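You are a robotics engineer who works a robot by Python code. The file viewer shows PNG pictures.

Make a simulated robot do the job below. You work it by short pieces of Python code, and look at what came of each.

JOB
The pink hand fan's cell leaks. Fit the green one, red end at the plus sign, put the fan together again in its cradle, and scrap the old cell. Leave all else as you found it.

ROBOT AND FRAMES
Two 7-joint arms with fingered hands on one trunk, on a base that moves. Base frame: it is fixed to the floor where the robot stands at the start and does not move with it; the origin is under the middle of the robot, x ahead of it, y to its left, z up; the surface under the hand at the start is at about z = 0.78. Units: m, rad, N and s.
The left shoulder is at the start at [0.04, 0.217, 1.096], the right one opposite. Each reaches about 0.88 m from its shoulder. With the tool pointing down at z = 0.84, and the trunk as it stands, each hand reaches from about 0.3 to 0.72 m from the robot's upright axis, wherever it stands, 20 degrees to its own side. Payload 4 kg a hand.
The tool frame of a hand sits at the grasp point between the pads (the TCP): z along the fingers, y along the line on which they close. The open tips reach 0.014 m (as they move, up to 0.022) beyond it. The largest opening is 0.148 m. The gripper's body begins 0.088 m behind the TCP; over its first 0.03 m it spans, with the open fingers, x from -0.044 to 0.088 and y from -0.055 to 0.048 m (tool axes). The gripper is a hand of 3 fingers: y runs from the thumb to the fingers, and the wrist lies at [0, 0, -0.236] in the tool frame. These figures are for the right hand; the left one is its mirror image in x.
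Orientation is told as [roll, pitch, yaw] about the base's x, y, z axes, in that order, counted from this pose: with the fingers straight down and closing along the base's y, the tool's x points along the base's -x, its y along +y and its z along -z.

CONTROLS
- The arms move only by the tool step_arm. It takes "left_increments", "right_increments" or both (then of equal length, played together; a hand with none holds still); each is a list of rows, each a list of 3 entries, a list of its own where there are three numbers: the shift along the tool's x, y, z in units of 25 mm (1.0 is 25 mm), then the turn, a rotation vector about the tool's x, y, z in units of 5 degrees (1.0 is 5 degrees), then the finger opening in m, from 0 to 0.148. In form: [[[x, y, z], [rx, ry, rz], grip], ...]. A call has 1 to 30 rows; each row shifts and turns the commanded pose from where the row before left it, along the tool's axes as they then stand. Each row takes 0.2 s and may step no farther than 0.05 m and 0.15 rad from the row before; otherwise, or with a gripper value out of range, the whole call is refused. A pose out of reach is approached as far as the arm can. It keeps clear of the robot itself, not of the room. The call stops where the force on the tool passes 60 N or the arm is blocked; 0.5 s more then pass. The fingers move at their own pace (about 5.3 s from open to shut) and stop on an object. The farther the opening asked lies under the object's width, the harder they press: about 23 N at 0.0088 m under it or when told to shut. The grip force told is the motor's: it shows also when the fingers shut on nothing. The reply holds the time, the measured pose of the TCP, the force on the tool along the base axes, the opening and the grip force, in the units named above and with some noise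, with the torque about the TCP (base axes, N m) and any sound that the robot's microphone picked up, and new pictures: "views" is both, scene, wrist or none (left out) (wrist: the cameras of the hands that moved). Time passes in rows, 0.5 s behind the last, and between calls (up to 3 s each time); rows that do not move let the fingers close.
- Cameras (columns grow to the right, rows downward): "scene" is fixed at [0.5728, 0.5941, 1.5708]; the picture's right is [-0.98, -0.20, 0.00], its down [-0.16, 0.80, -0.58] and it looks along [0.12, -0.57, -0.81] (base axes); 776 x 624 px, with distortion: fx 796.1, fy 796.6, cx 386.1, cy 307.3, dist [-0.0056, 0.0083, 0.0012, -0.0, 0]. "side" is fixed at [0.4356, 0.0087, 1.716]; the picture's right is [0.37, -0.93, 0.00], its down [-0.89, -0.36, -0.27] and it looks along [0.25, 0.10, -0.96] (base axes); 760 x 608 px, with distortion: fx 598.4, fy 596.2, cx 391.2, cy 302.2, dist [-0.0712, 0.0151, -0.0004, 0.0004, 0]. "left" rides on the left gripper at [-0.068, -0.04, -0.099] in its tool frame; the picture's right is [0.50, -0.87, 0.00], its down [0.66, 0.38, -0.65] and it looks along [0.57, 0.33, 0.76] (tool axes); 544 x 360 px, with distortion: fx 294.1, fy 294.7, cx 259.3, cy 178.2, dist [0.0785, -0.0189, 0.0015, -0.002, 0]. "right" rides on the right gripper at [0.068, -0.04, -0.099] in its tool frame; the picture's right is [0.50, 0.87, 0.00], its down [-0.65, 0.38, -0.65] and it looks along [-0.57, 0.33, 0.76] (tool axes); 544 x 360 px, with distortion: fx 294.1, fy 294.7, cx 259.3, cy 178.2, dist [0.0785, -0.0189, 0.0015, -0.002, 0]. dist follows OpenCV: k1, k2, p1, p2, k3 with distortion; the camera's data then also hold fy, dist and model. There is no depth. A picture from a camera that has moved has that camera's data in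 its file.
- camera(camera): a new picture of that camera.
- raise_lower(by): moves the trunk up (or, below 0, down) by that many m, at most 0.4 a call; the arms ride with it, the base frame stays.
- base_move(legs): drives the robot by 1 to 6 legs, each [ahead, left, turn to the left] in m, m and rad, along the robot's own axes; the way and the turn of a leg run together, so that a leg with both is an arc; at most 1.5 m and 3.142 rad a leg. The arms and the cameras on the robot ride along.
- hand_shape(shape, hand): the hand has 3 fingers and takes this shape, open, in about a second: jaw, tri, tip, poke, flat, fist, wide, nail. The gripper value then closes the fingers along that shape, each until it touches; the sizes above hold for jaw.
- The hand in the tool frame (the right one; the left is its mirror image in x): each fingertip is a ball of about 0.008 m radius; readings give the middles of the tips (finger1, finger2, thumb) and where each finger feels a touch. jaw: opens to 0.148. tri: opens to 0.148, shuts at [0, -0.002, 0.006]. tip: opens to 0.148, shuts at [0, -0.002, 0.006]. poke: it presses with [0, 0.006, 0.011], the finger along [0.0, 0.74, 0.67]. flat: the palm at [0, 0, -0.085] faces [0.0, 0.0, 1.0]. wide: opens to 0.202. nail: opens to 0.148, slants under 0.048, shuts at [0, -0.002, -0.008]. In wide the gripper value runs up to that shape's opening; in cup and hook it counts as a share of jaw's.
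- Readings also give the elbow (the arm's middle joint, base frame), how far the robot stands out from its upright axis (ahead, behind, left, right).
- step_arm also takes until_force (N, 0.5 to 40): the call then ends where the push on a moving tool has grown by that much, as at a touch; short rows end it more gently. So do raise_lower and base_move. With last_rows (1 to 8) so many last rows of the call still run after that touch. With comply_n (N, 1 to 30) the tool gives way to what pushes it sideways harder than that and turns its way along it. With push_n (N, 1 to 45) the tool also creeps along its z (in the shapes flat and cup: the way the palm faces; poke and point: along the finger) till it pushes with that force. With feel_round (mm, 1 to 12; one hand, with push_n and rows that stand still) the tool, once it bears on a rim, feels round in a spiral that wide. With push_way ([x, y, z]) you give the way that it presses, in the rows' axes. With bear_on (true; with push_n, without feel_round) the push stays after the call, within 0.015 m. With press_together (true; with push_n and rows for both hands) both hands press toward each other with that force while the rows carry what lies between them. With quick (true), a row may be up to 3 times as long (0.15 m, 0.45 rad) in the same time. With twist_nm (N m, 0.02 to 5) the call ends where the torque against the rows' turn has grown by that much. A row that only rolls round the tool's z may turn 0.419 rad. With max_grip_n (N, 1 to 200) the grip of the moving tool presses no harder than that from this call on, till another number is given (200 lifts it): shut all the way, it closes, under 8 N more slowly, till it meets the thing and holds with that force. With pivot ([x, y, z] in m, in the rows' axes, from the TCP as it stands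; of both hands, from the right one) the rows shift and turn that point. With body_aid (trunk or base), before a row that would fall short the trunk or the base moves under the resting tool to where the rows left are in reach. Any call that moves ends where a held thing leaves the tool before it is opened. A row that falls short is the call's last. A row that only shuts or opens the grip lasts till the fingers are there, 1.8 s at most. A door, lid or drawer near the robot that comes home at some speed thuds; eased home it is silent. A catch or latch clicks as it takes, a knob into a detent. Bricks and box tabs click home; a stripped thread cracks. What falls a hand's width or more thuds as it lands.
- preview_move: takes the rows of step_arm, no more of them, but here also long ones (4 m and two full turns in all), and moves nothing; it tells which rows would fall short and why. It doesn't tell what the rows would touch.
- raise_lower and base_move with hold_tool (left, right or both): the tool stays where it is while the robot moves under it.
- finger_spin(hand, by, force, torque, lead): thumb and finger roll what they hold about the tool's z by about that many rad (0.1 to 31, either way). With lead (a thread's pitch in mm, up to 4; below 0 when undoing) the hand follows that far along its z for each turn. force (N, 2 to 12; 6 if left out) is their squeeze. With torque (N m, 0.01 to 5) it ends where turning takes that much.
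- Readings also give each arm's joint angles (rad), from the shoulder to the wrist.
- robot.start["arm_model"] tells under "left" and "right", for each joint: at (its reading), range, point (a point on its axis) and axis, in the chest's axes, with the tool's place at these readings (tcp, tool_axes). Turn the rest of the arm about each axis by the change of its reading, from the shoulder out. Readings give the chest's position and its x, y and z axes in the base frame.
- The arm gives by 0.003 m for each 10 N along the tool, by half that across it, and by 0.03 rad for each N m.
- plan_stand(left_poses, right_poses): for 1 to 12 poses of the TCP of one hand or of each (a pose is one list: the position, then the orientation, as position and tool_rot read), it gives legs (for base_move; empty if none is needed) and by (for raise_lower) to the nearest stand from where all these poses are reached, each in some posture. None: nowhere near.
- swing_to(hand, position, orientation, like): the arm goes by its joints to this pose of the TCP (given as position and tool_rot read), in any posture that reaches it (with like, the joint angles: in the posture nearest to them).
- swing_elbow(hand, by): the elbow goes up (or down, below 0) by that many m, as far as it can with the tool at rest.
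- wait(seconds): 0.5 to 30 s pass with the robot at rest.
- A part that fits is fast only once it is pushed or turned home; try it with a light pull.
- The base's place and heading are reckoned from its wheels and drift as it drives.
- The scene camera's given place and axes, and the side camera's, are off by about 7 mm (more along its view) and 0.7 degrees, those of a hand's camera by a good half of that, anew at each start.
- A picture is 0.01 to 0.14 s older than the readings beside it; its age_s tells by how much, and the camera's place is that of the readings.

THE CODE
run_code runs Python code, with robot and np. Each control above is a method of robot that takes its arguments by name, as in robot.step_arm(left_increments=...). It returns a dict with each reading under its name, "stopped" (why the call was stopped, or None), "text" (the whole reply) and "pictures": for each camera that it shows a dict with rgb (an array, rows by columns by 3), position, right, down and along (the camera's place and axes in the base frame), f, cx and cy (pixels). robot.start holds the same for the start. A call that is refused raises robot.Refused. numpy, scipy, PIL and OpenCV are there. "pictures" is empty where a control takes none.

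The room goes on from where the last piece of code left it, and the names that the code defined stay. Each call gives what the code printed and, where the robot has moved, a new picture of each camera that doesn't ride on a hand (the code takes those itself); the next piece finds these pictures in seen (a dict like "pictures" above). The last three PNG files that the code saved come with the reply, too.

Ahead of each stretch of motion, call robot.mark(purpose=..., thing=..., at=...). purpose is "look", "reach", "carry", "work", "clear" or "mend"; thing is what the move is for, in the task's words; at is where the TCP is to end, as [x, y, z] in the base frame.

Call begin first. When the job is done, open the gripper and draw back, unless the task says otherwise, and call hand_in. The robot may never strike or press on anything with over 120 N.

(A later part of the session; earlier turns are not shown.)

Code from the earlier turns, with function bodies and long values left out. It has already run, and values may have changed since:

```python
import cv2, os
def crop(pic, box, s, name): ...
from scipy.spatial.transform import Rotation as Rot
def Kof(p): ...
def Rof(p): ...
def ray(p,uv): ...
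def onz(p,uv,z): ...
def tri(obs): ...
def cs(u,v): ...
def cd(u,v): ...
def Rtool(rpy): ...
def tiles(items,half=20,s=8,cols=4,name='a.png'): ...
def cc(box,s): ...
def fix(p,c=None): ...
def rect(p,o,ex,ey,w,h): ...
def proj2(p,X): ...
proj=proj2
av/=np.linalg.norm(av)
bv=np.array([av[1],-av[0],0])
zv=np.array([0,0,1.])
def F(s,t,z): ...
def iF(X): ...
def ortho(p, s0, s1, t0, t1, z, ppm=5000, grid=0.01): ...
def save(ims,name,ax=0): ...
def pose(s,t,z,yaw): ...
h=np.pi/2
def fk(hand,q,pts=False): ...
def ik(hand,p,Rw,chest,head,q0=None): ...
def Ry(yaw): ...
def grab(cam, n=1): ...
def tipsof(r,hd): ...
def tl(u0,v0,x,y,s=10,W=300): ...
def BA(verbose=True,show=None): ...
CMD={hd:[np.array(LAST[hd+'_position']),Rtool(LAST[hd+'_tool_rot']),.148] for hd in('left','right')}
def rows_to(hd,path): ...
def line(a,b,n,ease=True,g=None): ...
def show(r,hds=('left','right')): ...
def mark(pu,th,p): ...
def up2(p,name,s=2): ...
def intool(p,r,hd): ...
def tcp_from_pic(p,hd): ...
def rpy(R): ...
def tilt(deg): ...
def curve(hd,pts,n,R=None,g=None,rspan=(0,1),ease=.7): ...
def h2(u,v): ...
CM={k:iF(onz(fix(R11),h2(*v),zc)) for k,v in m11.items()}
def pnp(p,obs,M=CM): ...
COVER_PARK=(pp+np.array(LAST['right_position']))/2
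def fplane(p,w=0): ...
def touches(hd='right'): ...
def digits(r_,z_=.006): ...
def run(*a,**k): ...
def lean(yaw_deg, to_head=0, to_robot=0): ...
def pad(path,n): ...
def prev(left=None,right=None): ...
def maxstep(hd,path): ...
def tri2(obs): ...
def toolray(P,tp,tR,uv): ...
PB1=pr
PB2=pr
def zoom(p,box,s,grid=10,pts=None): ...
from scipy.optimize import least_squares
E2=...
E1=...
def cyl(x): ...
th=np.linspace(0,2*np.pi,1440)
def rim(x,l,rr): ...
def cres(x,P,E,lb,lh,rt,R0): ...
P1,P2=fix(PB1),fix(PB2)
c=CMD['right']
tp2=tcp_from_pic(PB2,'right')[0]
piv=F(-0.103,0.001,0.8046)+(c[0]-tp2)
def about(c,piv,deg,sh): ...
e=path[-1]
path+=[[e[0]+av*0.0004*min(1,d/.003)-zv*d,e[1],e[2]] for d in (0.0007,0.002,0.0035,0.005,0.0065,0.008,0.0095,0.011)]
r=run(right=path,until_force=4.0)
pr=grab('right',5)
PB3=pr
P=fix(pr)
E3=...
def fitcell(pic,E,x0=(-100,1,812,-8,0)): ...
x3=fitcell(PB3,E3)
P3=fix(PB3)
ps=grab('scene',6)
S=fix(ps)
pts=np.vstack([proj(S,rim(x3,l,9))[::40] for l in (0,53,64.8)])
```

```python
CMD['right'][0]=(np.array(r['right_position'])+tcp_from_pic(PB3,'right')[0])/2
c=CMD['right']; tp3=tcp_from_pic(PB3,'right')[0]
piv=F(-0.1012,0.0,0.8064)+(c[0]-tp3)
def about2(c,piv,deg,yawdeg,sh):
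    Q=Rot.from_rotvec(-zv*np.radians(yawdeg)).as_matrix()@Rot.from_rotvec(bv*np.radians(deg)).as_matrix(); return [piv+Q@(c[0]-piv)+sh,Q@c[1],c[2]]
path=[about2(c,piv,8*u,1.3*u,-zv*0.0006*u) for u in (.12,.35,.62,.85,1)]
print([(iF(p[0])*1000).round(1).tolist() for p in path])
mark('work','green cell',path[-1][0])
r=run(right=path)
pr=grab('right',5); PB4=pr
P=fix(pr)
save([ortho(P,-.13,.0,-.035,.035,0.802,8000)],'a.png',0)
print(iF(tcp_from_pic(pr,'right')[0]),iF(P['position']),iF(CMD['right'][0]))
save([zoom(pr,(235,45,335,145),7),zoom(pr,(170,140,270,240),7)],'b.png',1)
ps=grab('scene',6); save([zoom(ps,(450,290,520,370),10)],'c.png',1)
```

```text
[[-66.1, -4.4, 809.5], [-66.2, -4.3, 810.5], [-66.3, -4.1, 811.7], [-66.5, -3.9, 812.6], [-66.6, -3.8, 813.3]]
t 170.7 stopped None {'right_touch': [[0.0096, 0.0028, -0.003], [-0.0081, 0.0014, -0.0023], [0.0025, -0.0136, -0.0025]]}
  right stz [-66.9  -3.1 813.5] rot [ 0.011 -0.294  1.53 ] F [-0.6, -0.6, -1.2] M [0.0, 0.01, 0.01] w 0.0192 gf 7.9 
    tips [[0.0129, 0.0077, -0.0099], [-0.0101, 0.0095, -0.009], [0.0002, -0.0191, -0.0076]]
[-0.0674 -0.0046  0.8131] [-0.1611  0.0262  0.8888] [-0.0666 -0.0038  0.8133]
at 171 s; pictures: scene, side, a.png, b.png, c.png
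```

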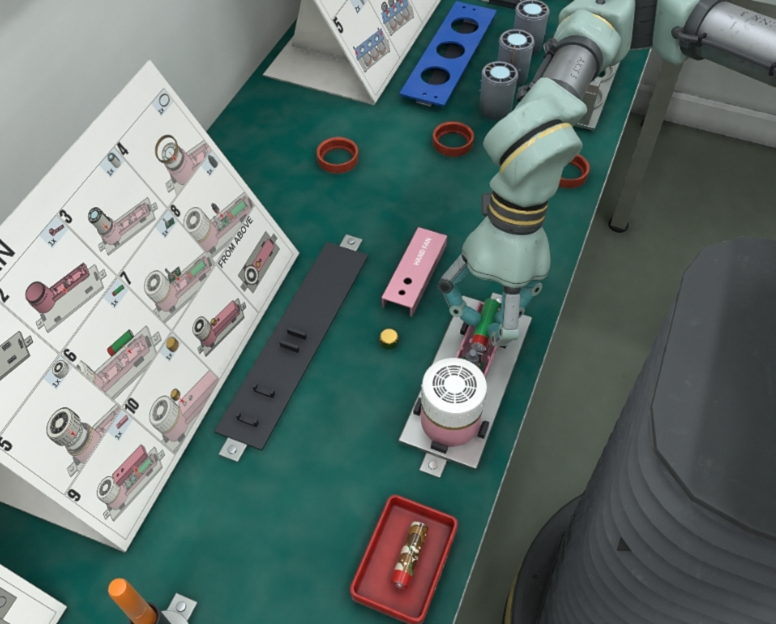

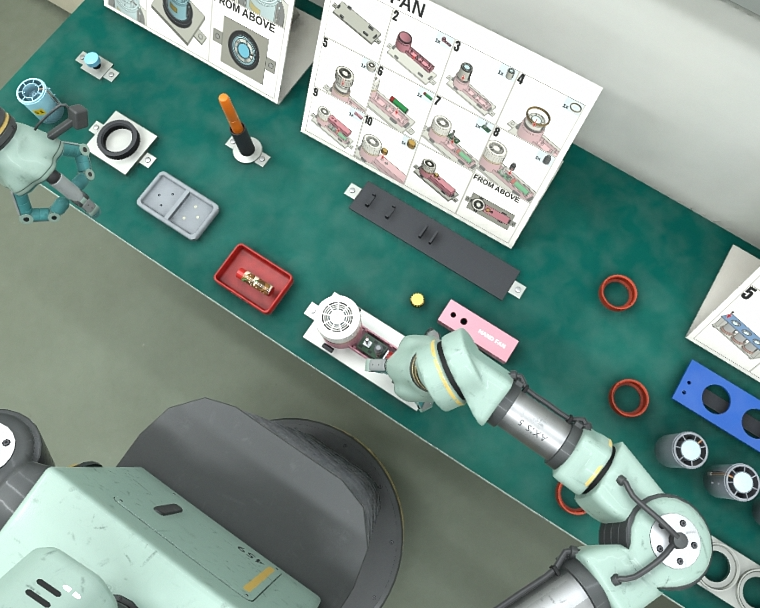

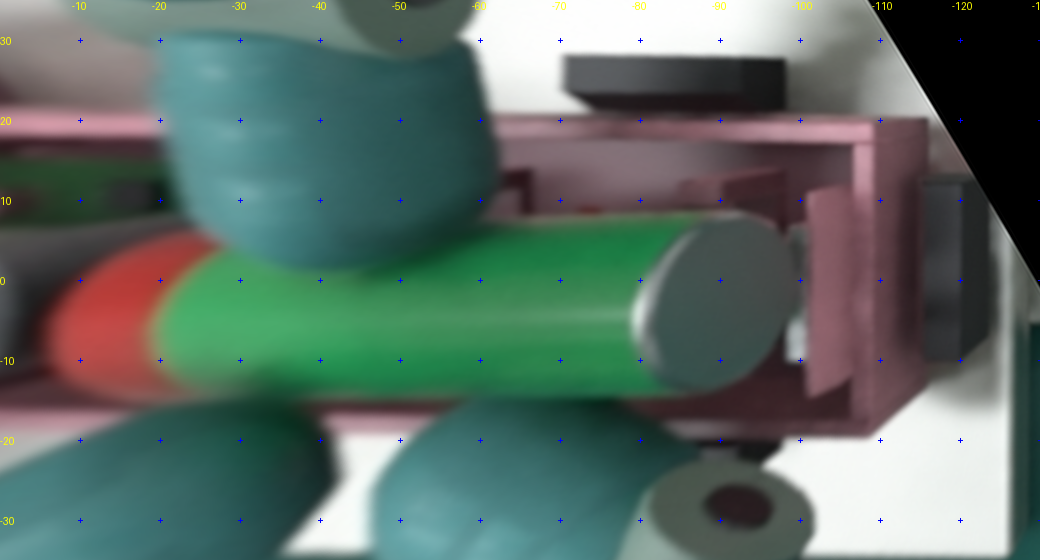

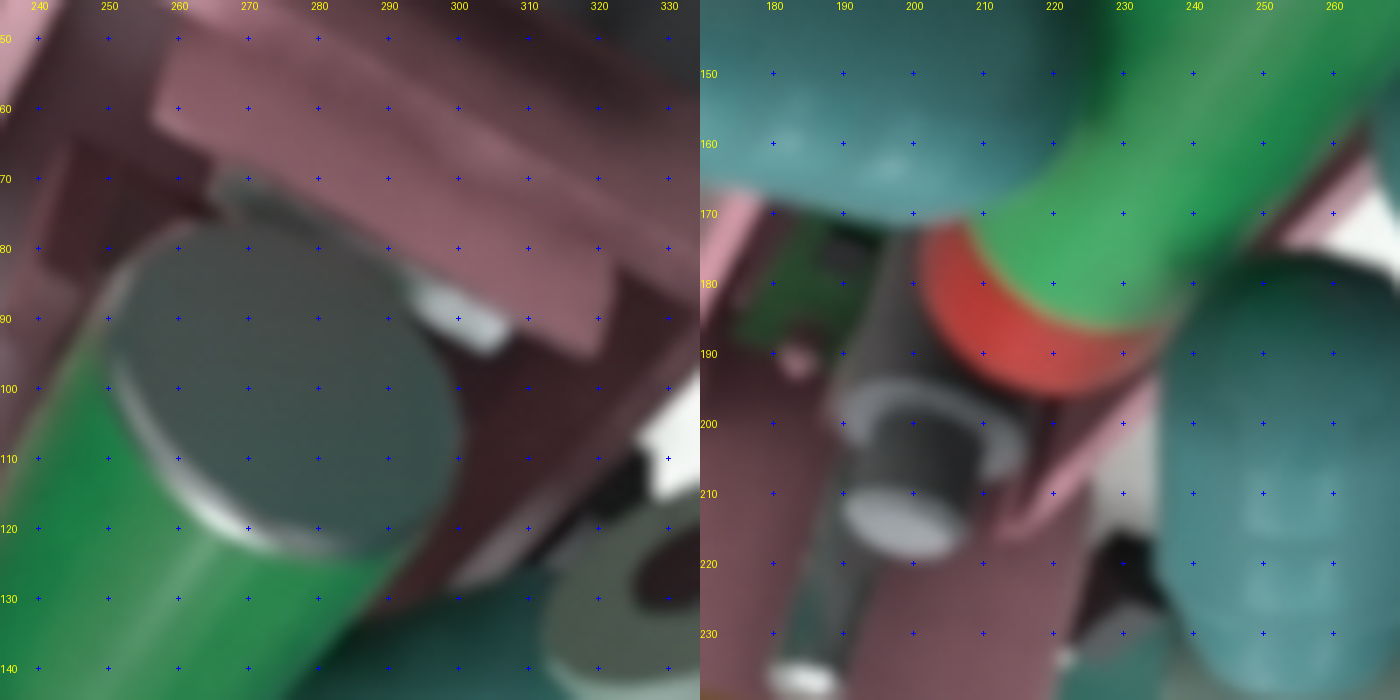

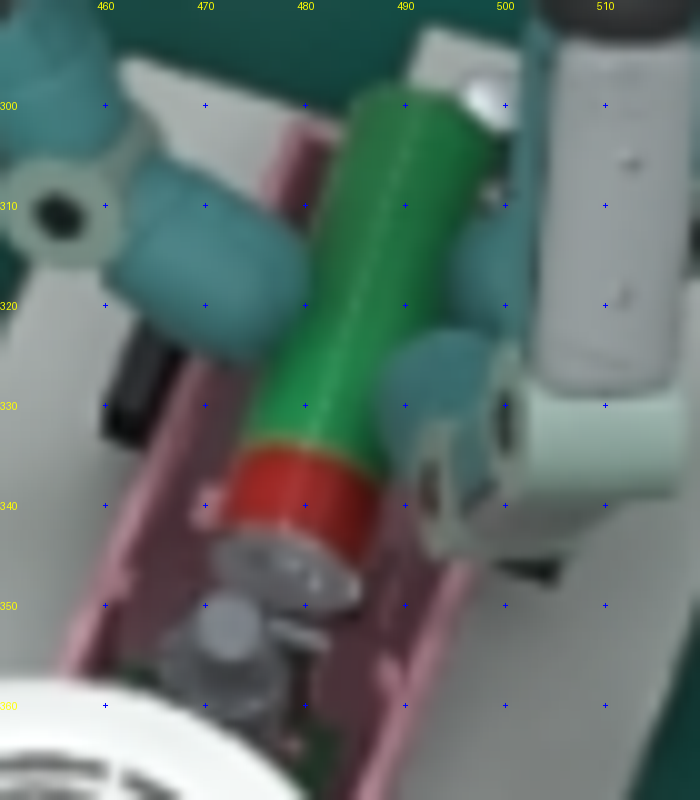

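```python
E4=dict(tail=[(250.5,90),(254,81),(262,76),(272,76),(283,80.5),(292,89),(298.5,99),(300.5,108),(297,117.5),(290,122),(280,122),(268,116),(257,104)],
 band=[(208,172),(211,177.5),(216,182.5),(223,186),(230,186.7)],head=[(201,178),(203,185),(208,191.5),(214,195),(221,196.3),(229,194)],
 sil=[(247,89),(236,109),(293,123),(277,143),(260,159),(244,178)])
x4=fitcell(PB4,E4); P4=fix(PB4)
for z in (.804,.806,.808):
    print(z,'tail plate inner corners',[(iF(onz(P4,uv,z))*1000).round(1)[:2].tolist() for uv in [(263.5,72.5),(305,95.5),(265.5,67)]])
pts=np.vstack([proj(P4,rim(x4,l,9))[::30] for l in (0,53,64.8)])
q=dict(PB4); q['rgb']=np.clip((PB4['rgb'].astype(float)-40)*3,0,255).astype(np.uint8)
save([zoom(q,(235,55,315,135),9),zoom(q,(235,55,315,135),9,pts=pts)],'a.png',1)
S=fix(ps)
pts=np.vstack([proj(S,rim(x4,l,9))[::40] for l in (0,53,64.8)])
save([zoom(ps,(450,290,520,370),10,pts=pts)],'b.png',1)
pd=grab('side',6); save([ortho(fix(pd),-.08,.02,-.035,.035,0.806,9000)],'c.png')
```

```text
tail centre,pitch,yaw [-101.64    1.77  814.61   -3.94   -2.5 ] rms 0.59 head centre [-36.9  -1.1 810.1]
0.804 tail plate inner corners [[-100.1, 7.4], [-99.9, -9.6], [-102.3, 7.8]]
0.806 tail plate inner corners [[-101.5, 7.8], [-101.3, -8.7], [-103.7, 8.2]]
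0.808 tail plate inner corners [[-103.0, 8.3], [-102.7, -7.9], [-105.1, 8.6]]
at 171 s; pictures: a.png, b.png, c.png
```

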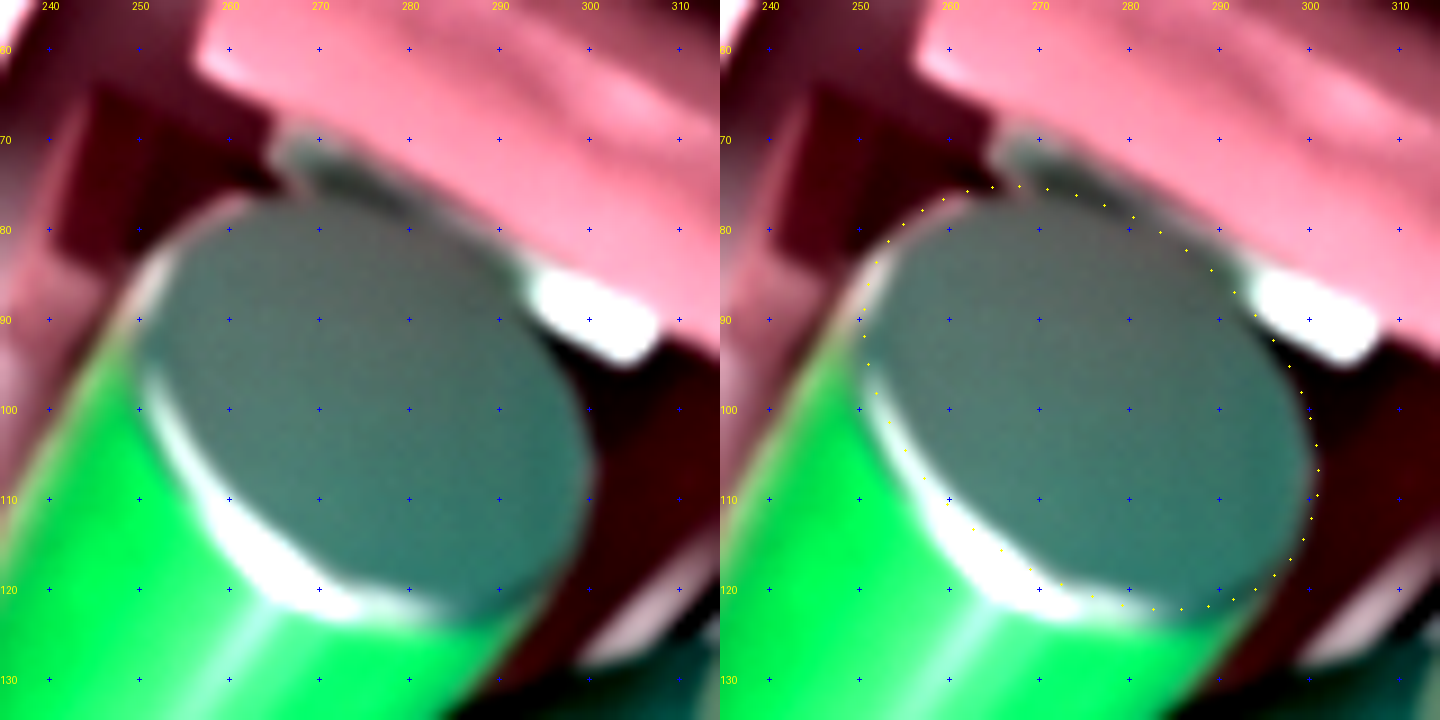

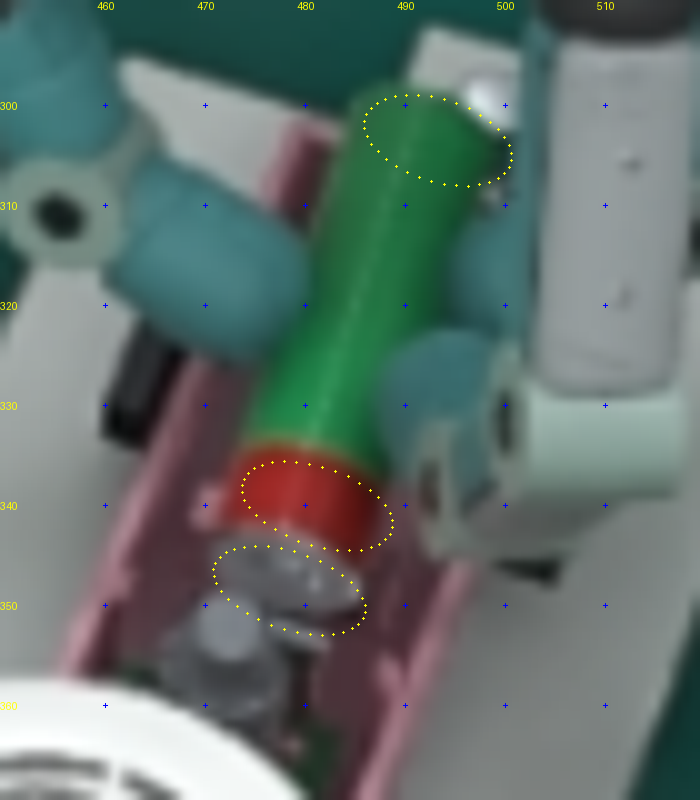

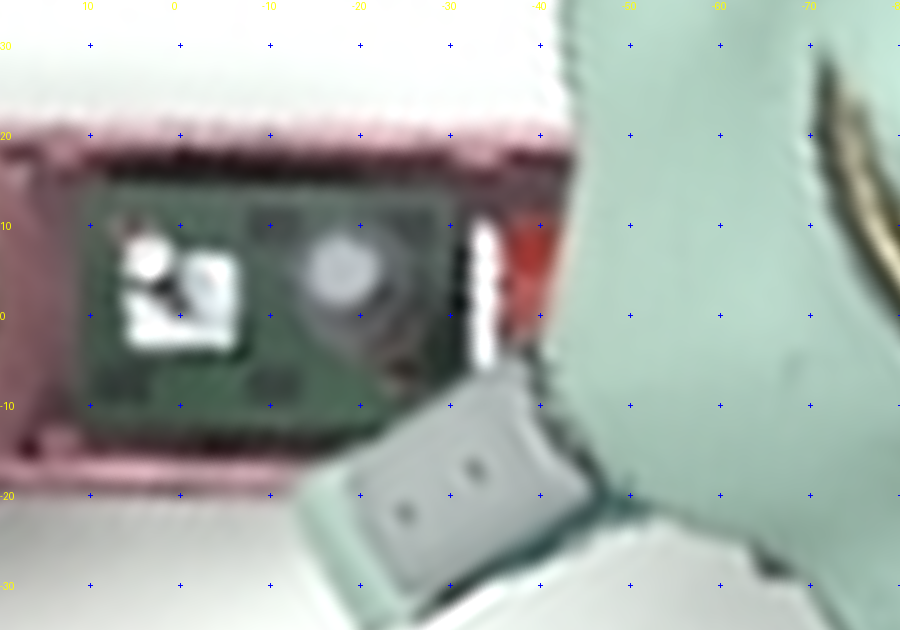

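```python
c=CMD['right']; tp4=tcp_from_pic(PB4,'right')[0]
piv=F(-0.0693,0.0003,0.8124)+(c[0]-tp4)
path=[about2(c,piv,0,2.5*u,(av*0.0016-bv*0.0005)*u) for u in (.35,.75,1,1)]
e=path[-1]
path+=[[e[0]-zv*d,e[1],e[2]] for d in (0.0008,0.002,0.0032,0.0044,0.0056,0.0068)]
print([(iF(p[0])*1000).round(1).tolist() for p in path])
mark('work','green cell',path[-1][0])
r=run(right=path,until_force=5.0)
pr=grab('right',5); PB5=pr
P=fix(pr)
save([ortho(P,-.13,.0,-.035,.035,0.802,8000)],'a.png',0)
print(iF(tcp_from_pic(pr,'right')[0]),iF(P['position']),iF(CMD['right'][0]))
save([zoom(pr,(235,45,335,145),7),zoom(pr,(170,140,270,240),7)],'b.png',1)
ps=grab('scene',6); save([zoom(ps,(450,290,520,370),10)],'c.png',1)
```

```text
[[-66.0, -3.9, 813.3], [-65.3, -4.1, 813.3], [-64.8, -4.2, 813.3], [-64.8, -4.2, 813.3], [-64.8, -4.2, 812.5], [-64.8, -4.2, 811.3], [-64.8, -4.2, 810.1], [-64.8, -4.2, 808.9], [-64.8, -4.2, 807.7], [-64.8, -4.2, 806.5]]
t 172.9 stopped None {'right_touch': [[0.0105, 0.0031, -0.0024], [-0.0084, 0.0016, -0.0028], [0.0031, -0.0141, -0.0022]]}
  right stz [-64.   -4.8 808.2] rot [ 0.006 -0.296  1.487] F [-0.2, -0.7, 0.7] M [0.01, -0.01, -0.01] w 0.0195 gf 8.0 
    tips [[0.0129, 0.0077, -0.0099], [-0.0113, 0.0087, -0.0109], [0.0002, -0.0191, -0.0076]]
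[-0.0652 -0.004   0.809 ] [-0.1603  0.0222  0.8845] [-0.0648 -0.0042  0.8065]
at 173 s; pictures: scene, side, a.png, b.png, c.png
```

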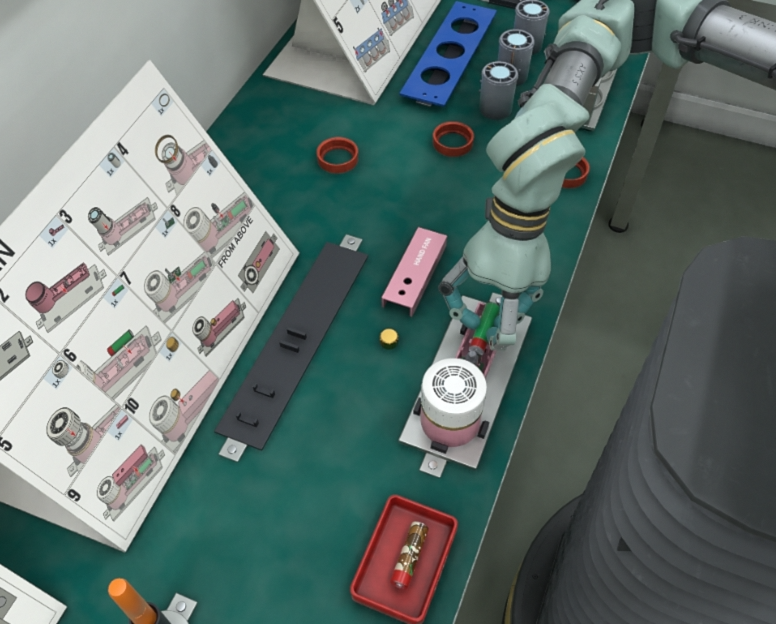

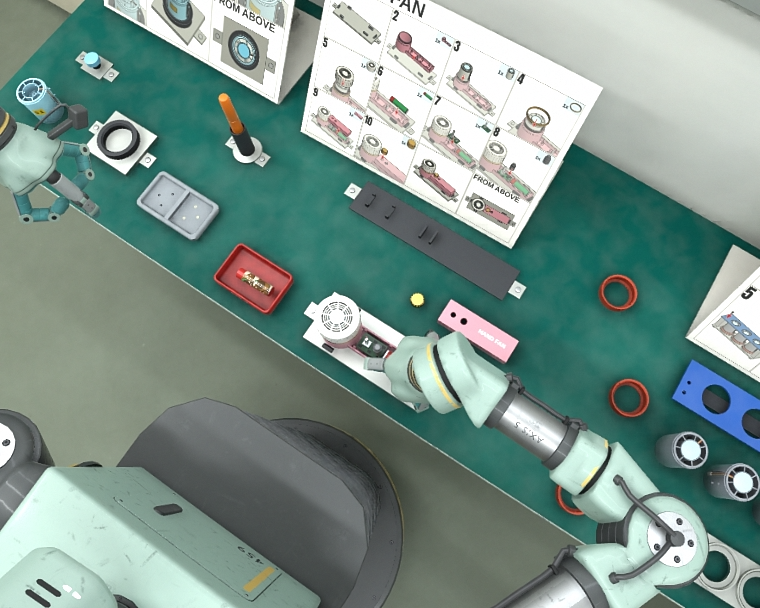

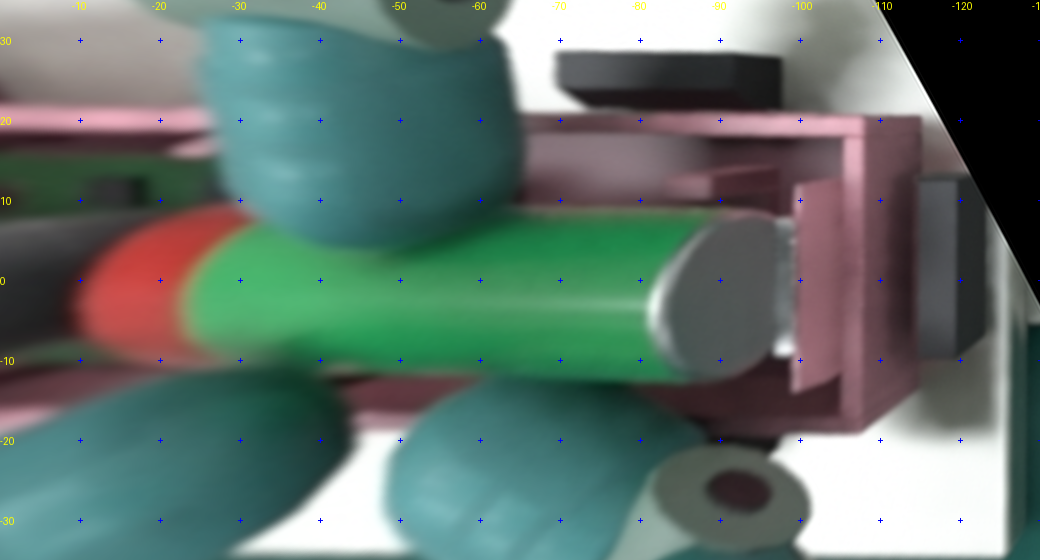

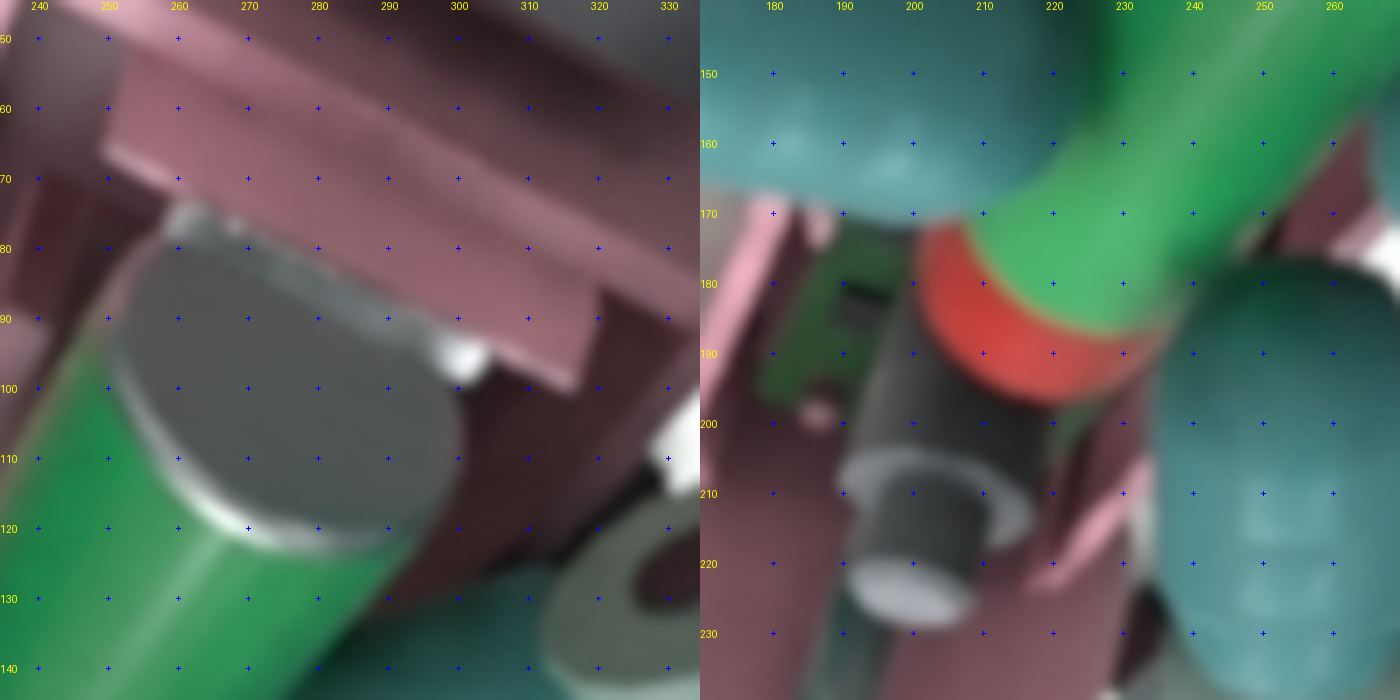

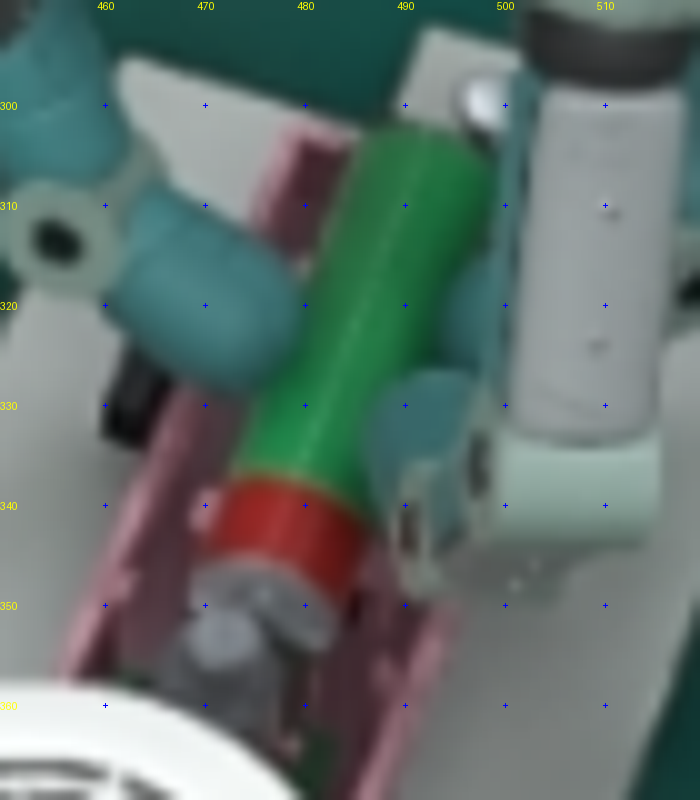

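```python
c=CMD['right']
mark('work','green cell',F(-0.070,-0.001,0.809))
r=run(right=[[c[0],c[1],0.028]])
c=CMD['right']
Rp=curve('right',[(-0.066,-0.004,0.818),(-0.070,-0.001,0.824)],7,R=Ry(h),rspan=(.15,1),g=lambda u:0.028 if u<.7 else 0.0)
print(maxstep('right',Rp))
r=run(right=Rp+[Rp[-1]])
pr=grab('right',5); PB6=pr
P=fix(pr)
save([ortho(P,-.13,.0,-.035,.035,0.802,8000)],'a.png',0)
print(iF(tcp_from_pic(pr,'right')[0]),iF(P['position']),iF(CMD['right'][0]))
save([zoom(pr,(190,10,330,230),6)],'b.png',1)
ps=grab('scene',6); save([zoom(ps,(450,290,520,370),10)],'c.png',1)
```

```text
t 174.2 stopped None {'left_mean force': [0.03, 0.02, -0.13], 'right_mean force': [-0.18, 0.21, 1.0]}
  right stz [-64.2  -3.8 807. ] rot [ 0.007 -0.294  1.484] F [0.1, 0.3, 0.9] M [0.0, -0.02, 0.03] w 0.0276 gf 0.0 
    tips [[0.0185, 0.0103, -0.0088], [-0.0185, 0.0116, -0.0077], [-0.0002, -0.0219, -0.008]]
(np.float64(3.7), np.float64(0.061))
t 176.4 stopped None {}
  right stz [-70.3  -2.5 823.3] rot [0.005 0.    1.566] F [0.4, 0.3, -0.7] M [0.0, 0.0, 0.0] w 0.0001 gf 3.2 
    tips [[0.0074, 0.0032, -0.0062], [-0.007, 0.0039, -0.007], [0.0008, -0.007, -0.007]]
[-0.0715 -0.0013  0.8242] [-0.1382  0.0323  0.9236] [-0.07  -0.001  0.824]
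at 176 s; pictures: scene, side, a.png, b.png, c.png
```

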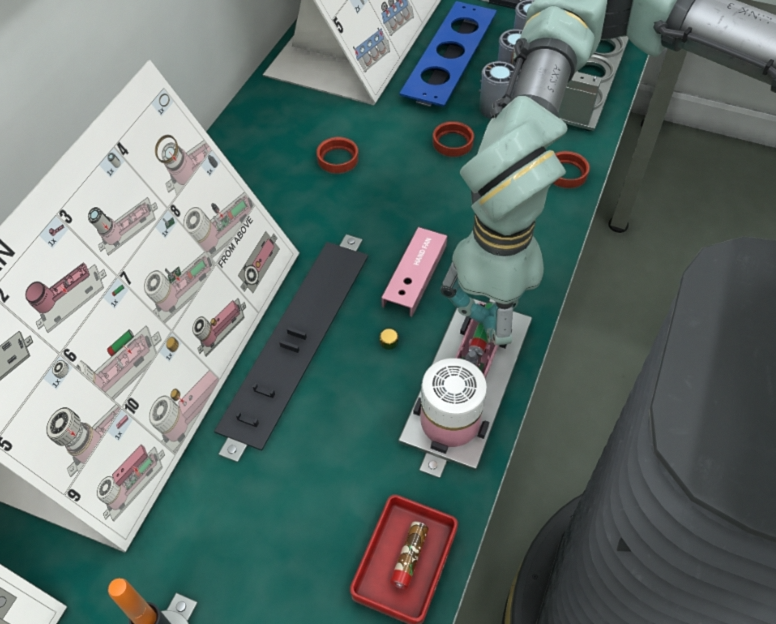

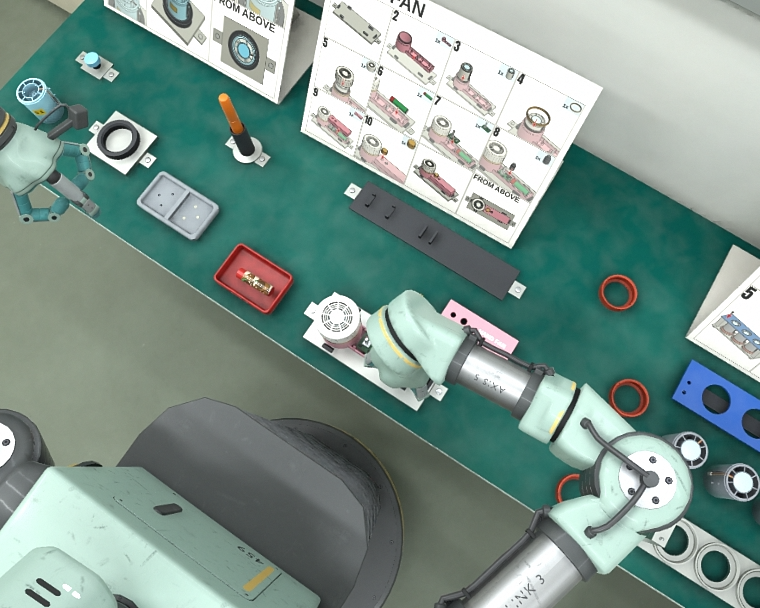

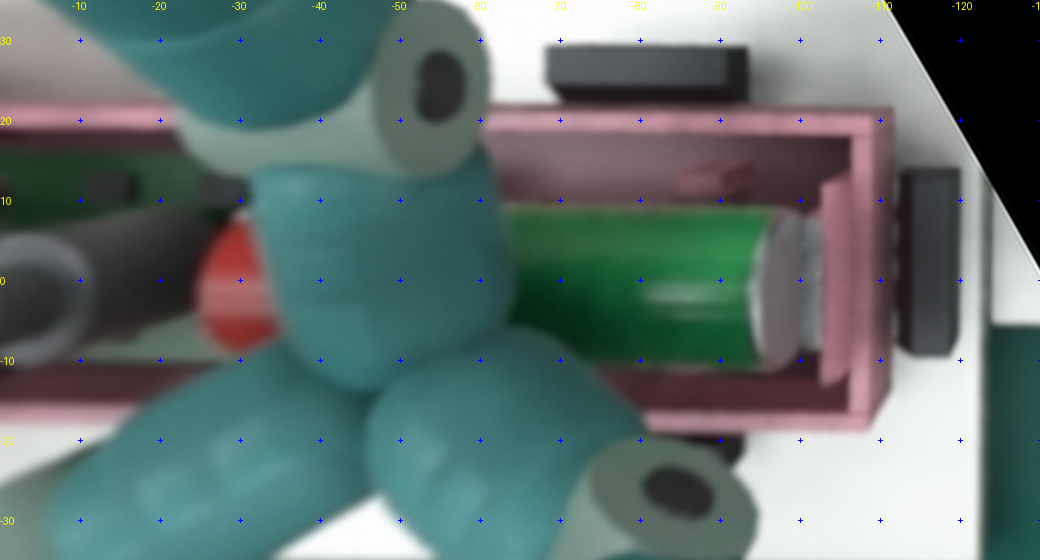

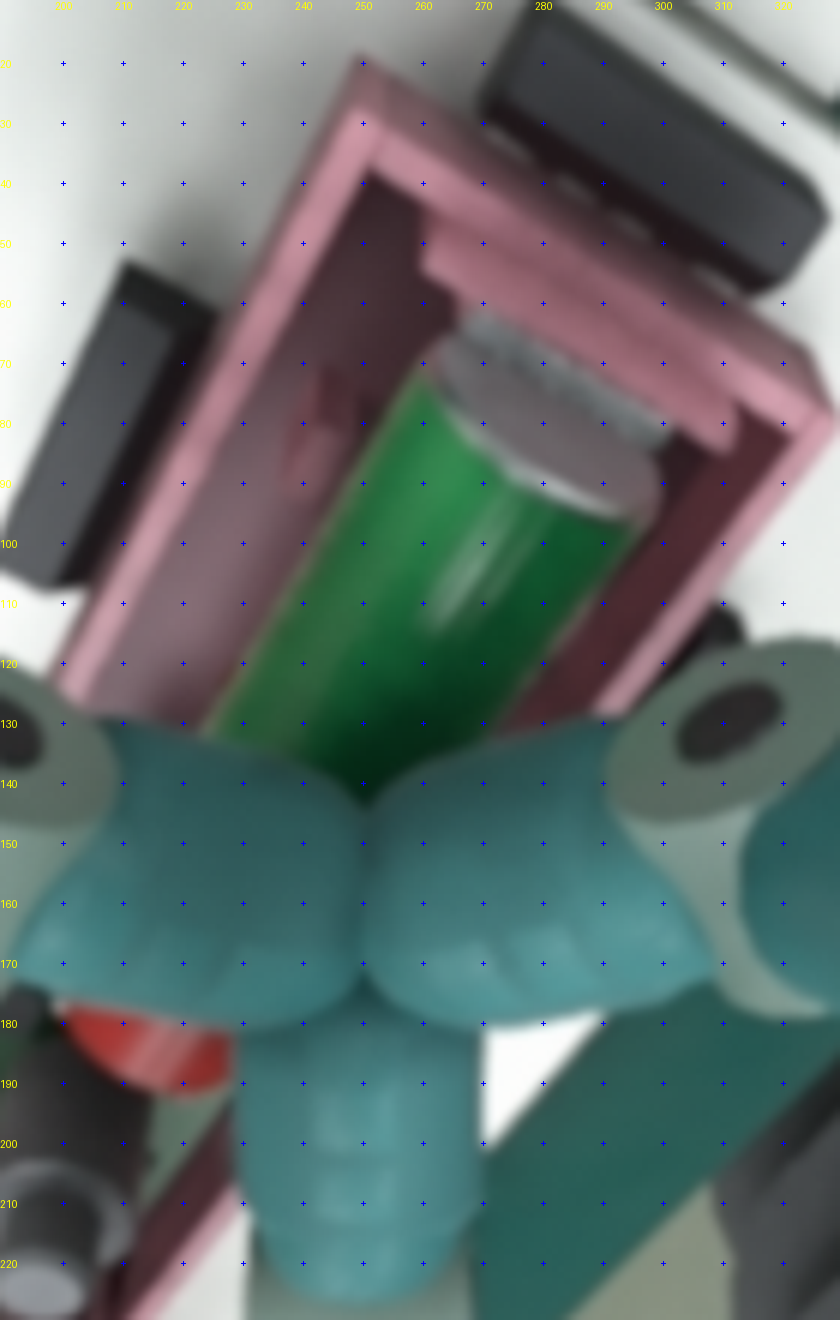

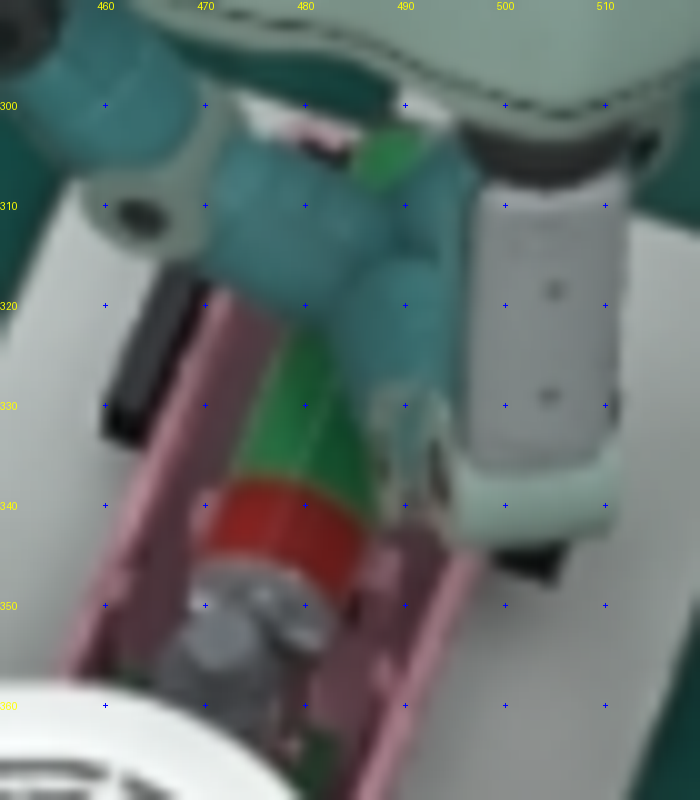

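```python
c=CMD['right']; pa=c[0]+bv*0.0016
path=[[c[0]+bv*0.001-zv*0.002,c[1],0.0]]+[[pa-zv*d,c[1],0.0] for d in np.arange(0.005,0.0271,0.002)]
mark('work','green cell',F(-0.070,0.0,0.809))
r=run(right=path,until_force=20.0)
pr=grab('right',5); PB7=pr
P=fix(pr)
save([ortho(P,-.13,.0,-.035,.035,0.802,8000)],'a.png',0)
print(iF(tcp_from_pic(pr,'right')[0]),iF(P['position']),iF(CMD['right'][0]))
save([zoom(pr,(190,10,350,230),6)],'b.png',1)
ps=grab('scene',6); save([zoom(ps,(450,290,520,370),10)],'c.png',1)
```

```text
t 179.6 stopped stopped in row 13 (right hand): the force on the tool changed by as much as was asked; the commanded pose now lies on the row's line, as far along as the tool got {}
  right stz [-69.6   1.3 808.5] rot [ 0.    -0.003  1.567] F [0.3, 0.5, 3.0] M [-0.01, -0.02, 0.02] w 0.0001 gf 8.2 
    tips [[0.0059, 0.0033, -0.0092], [-0.006, 0.0043, -0.008], [-0.0003, -0.0054, -0.0077]]
  EXTRA {'heard': 'snap', 'stopped in row 13 (right hand)': "the force on the tool changed by as much as was asked; the commanded pose now lies on the row's line, as far along as the tool got"}
[-0.0697  0.0003  0.8095] [-0.1368  0.0337  0.9087] [-0.0696  0.0013  0.8085]
at 180 s; pictures: scene, side, a.png, b.png, c.png
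```

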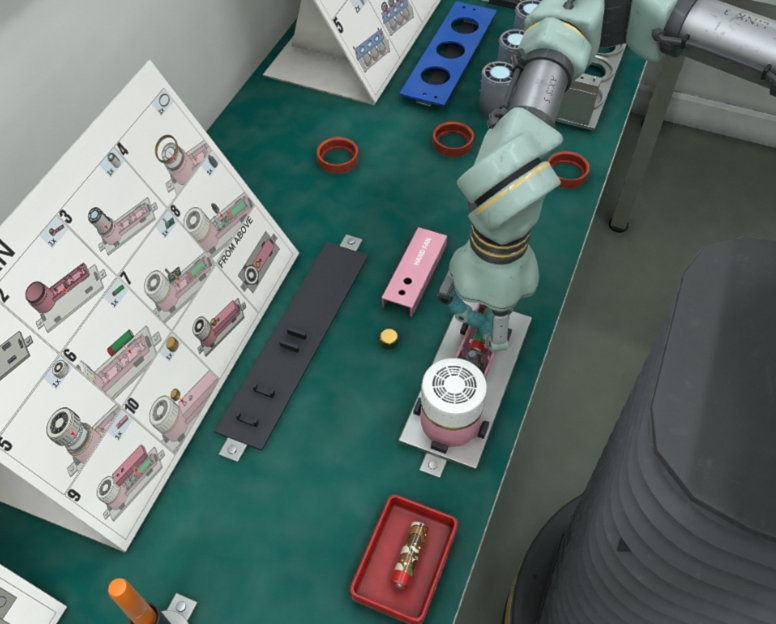

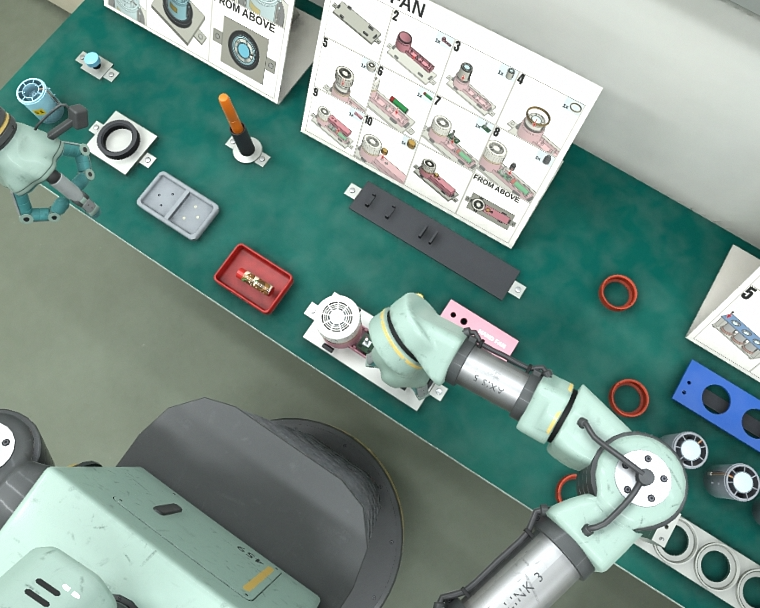

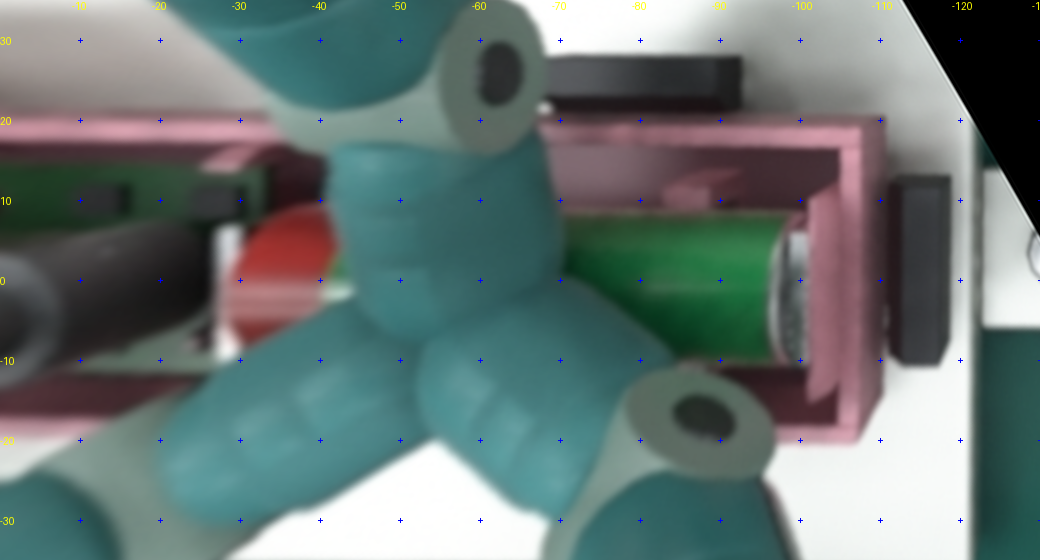

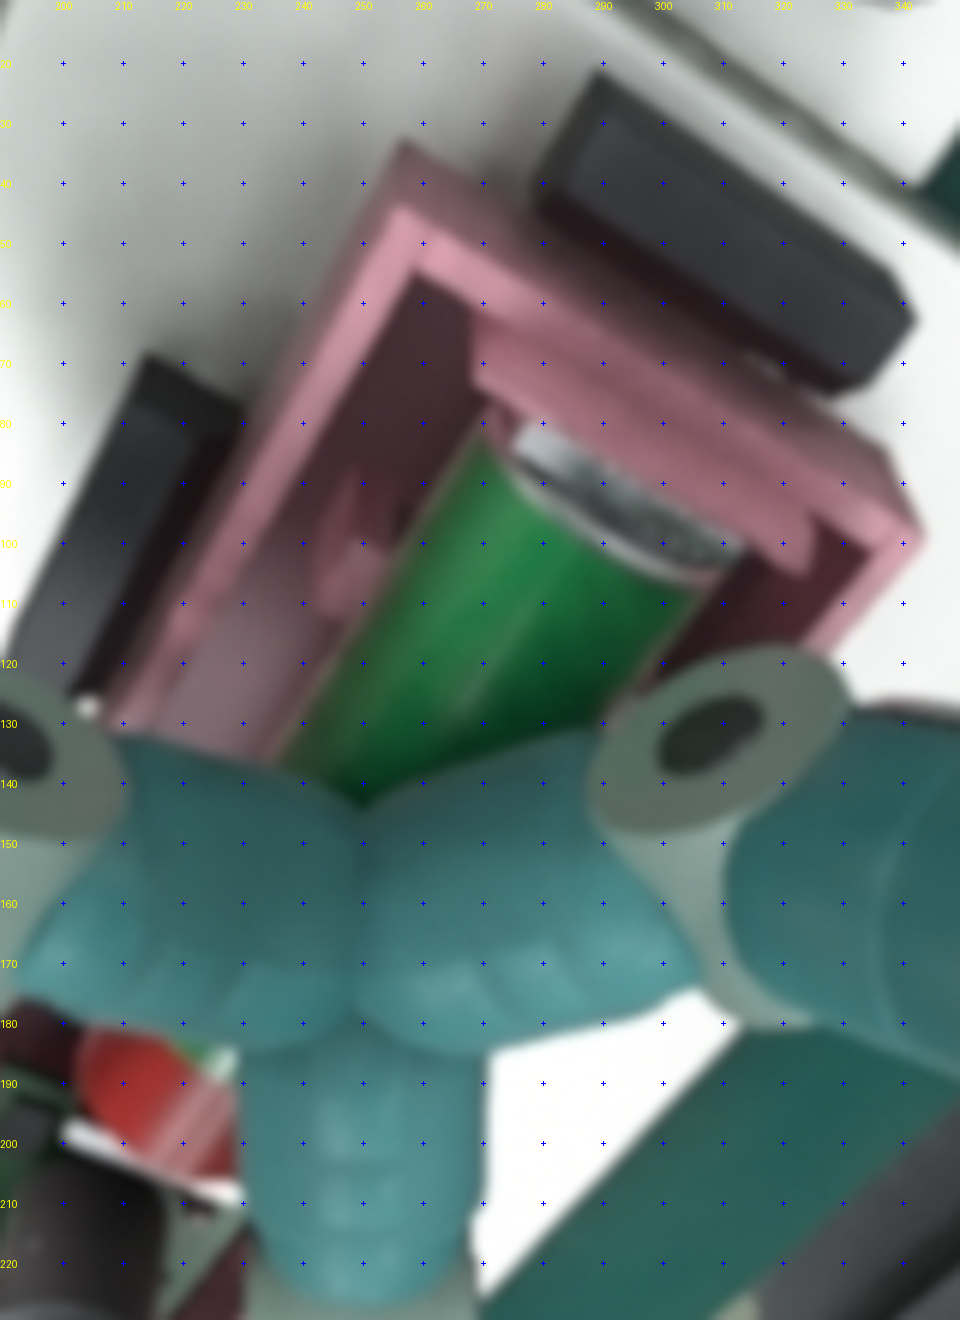

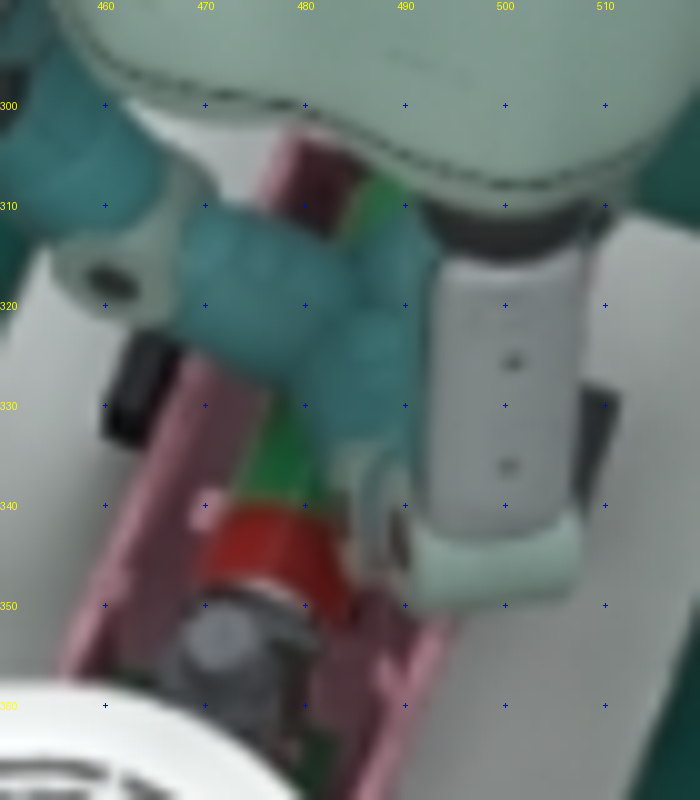

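```python
print(CM); print(iF(COVER_PARK[0]) if isinstance(COVER_PARK,list) else COVER_PARK)
ps=grab('scene',6); pd=grab('side',6)
save([ortho(fix(ps),-.21,-.01,.075,.145,0.800,6000),ortho(fix(pd),-.21,-.01,.075,.145,0.800,6000)],'a.png',0)
CMD['right'][0]=(np.array(r['right_position'])+tcp_from_pic(PB7,'right')[0])/2
Rp=curve('right',[(-0.071,0.003,0.830),(-0.105,0.055,0.848),(-0.134,0.100,0.842)],11,R=Ry(h),g=lambda u:0.0 if u<.15 else 0.07)
mark('reach','cover',F(-0.134,0.100,0.797))
r=run(right=Rp)
r=robot.hand_shape(shape='jaw',hand='right'); show(r,('right',)); CMD['right'][2]=0.148
pr=grab('right',5); PC0=pr; up2(pr,'c.png')
ps=grab('scene',6); pd=grab('side',6)
save([ortho(fix(ps),-.13,.03,-.03,.03,0.806,7000),ortho(fix(pd),-.13,.03,-.03,.03,0.806,7000),ortho(fix(pr),-.215,-.055,.075,.145,0.800,7000)[:,:1120]],'b.png',0)
print(iF(tcp_from_pic(pr,'right')[0]))
```

```text
{'hf': array([0.0137, 0.0214, 0.8215]), 'hn': array([ 0.0143, -0.0176,  0.8215]), 'tn': array([-0.109 , -0.0183,  0.8215]), 'hole2': array([-0.0213,  0.0015,  0.8215]), 'hole1': array([-0.0013,  0.0013,  0.8215]), 'H': array([-0.0488, -0.0023,  0.8215]), 'N': array([-0.0961, -0.0019,  0.8215])}
[ 0.6618 -0.0369  0.7963]
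t 182.2 stopped None {}
  right stz [-133.2   99.8  841.1] rot [ 0.001 -0.003  1.567] F [0.2, -1.0, 0.3] M [0.02, -0.02, -0.01] w 0.07 gf 0.0 
    tips [[0.0368, 0.0212, 0.0053], [-0.0365, 0.0205, 0.0055], [-0.0002, -0.0429, 0.0055]]
t 183.1 stopped None {}
  right stz [-133.2   99.8  840.7] rot [ 0.    -0.001  1.567] F [0.9, 0.1, -0.7] M [-0.02, -0.02, 0.0] w 0.1411 gf 0.1 
    tips [[0.0695, 0.0394, 0.0064], [-0.0694, 0.0411, 0.0061], [0.0002, -0.0809, 0.0058]]
[-0.1346  0.0987  0.8414]
at 183 s; pictures: scene, side, a.png, c.png, b.png
```

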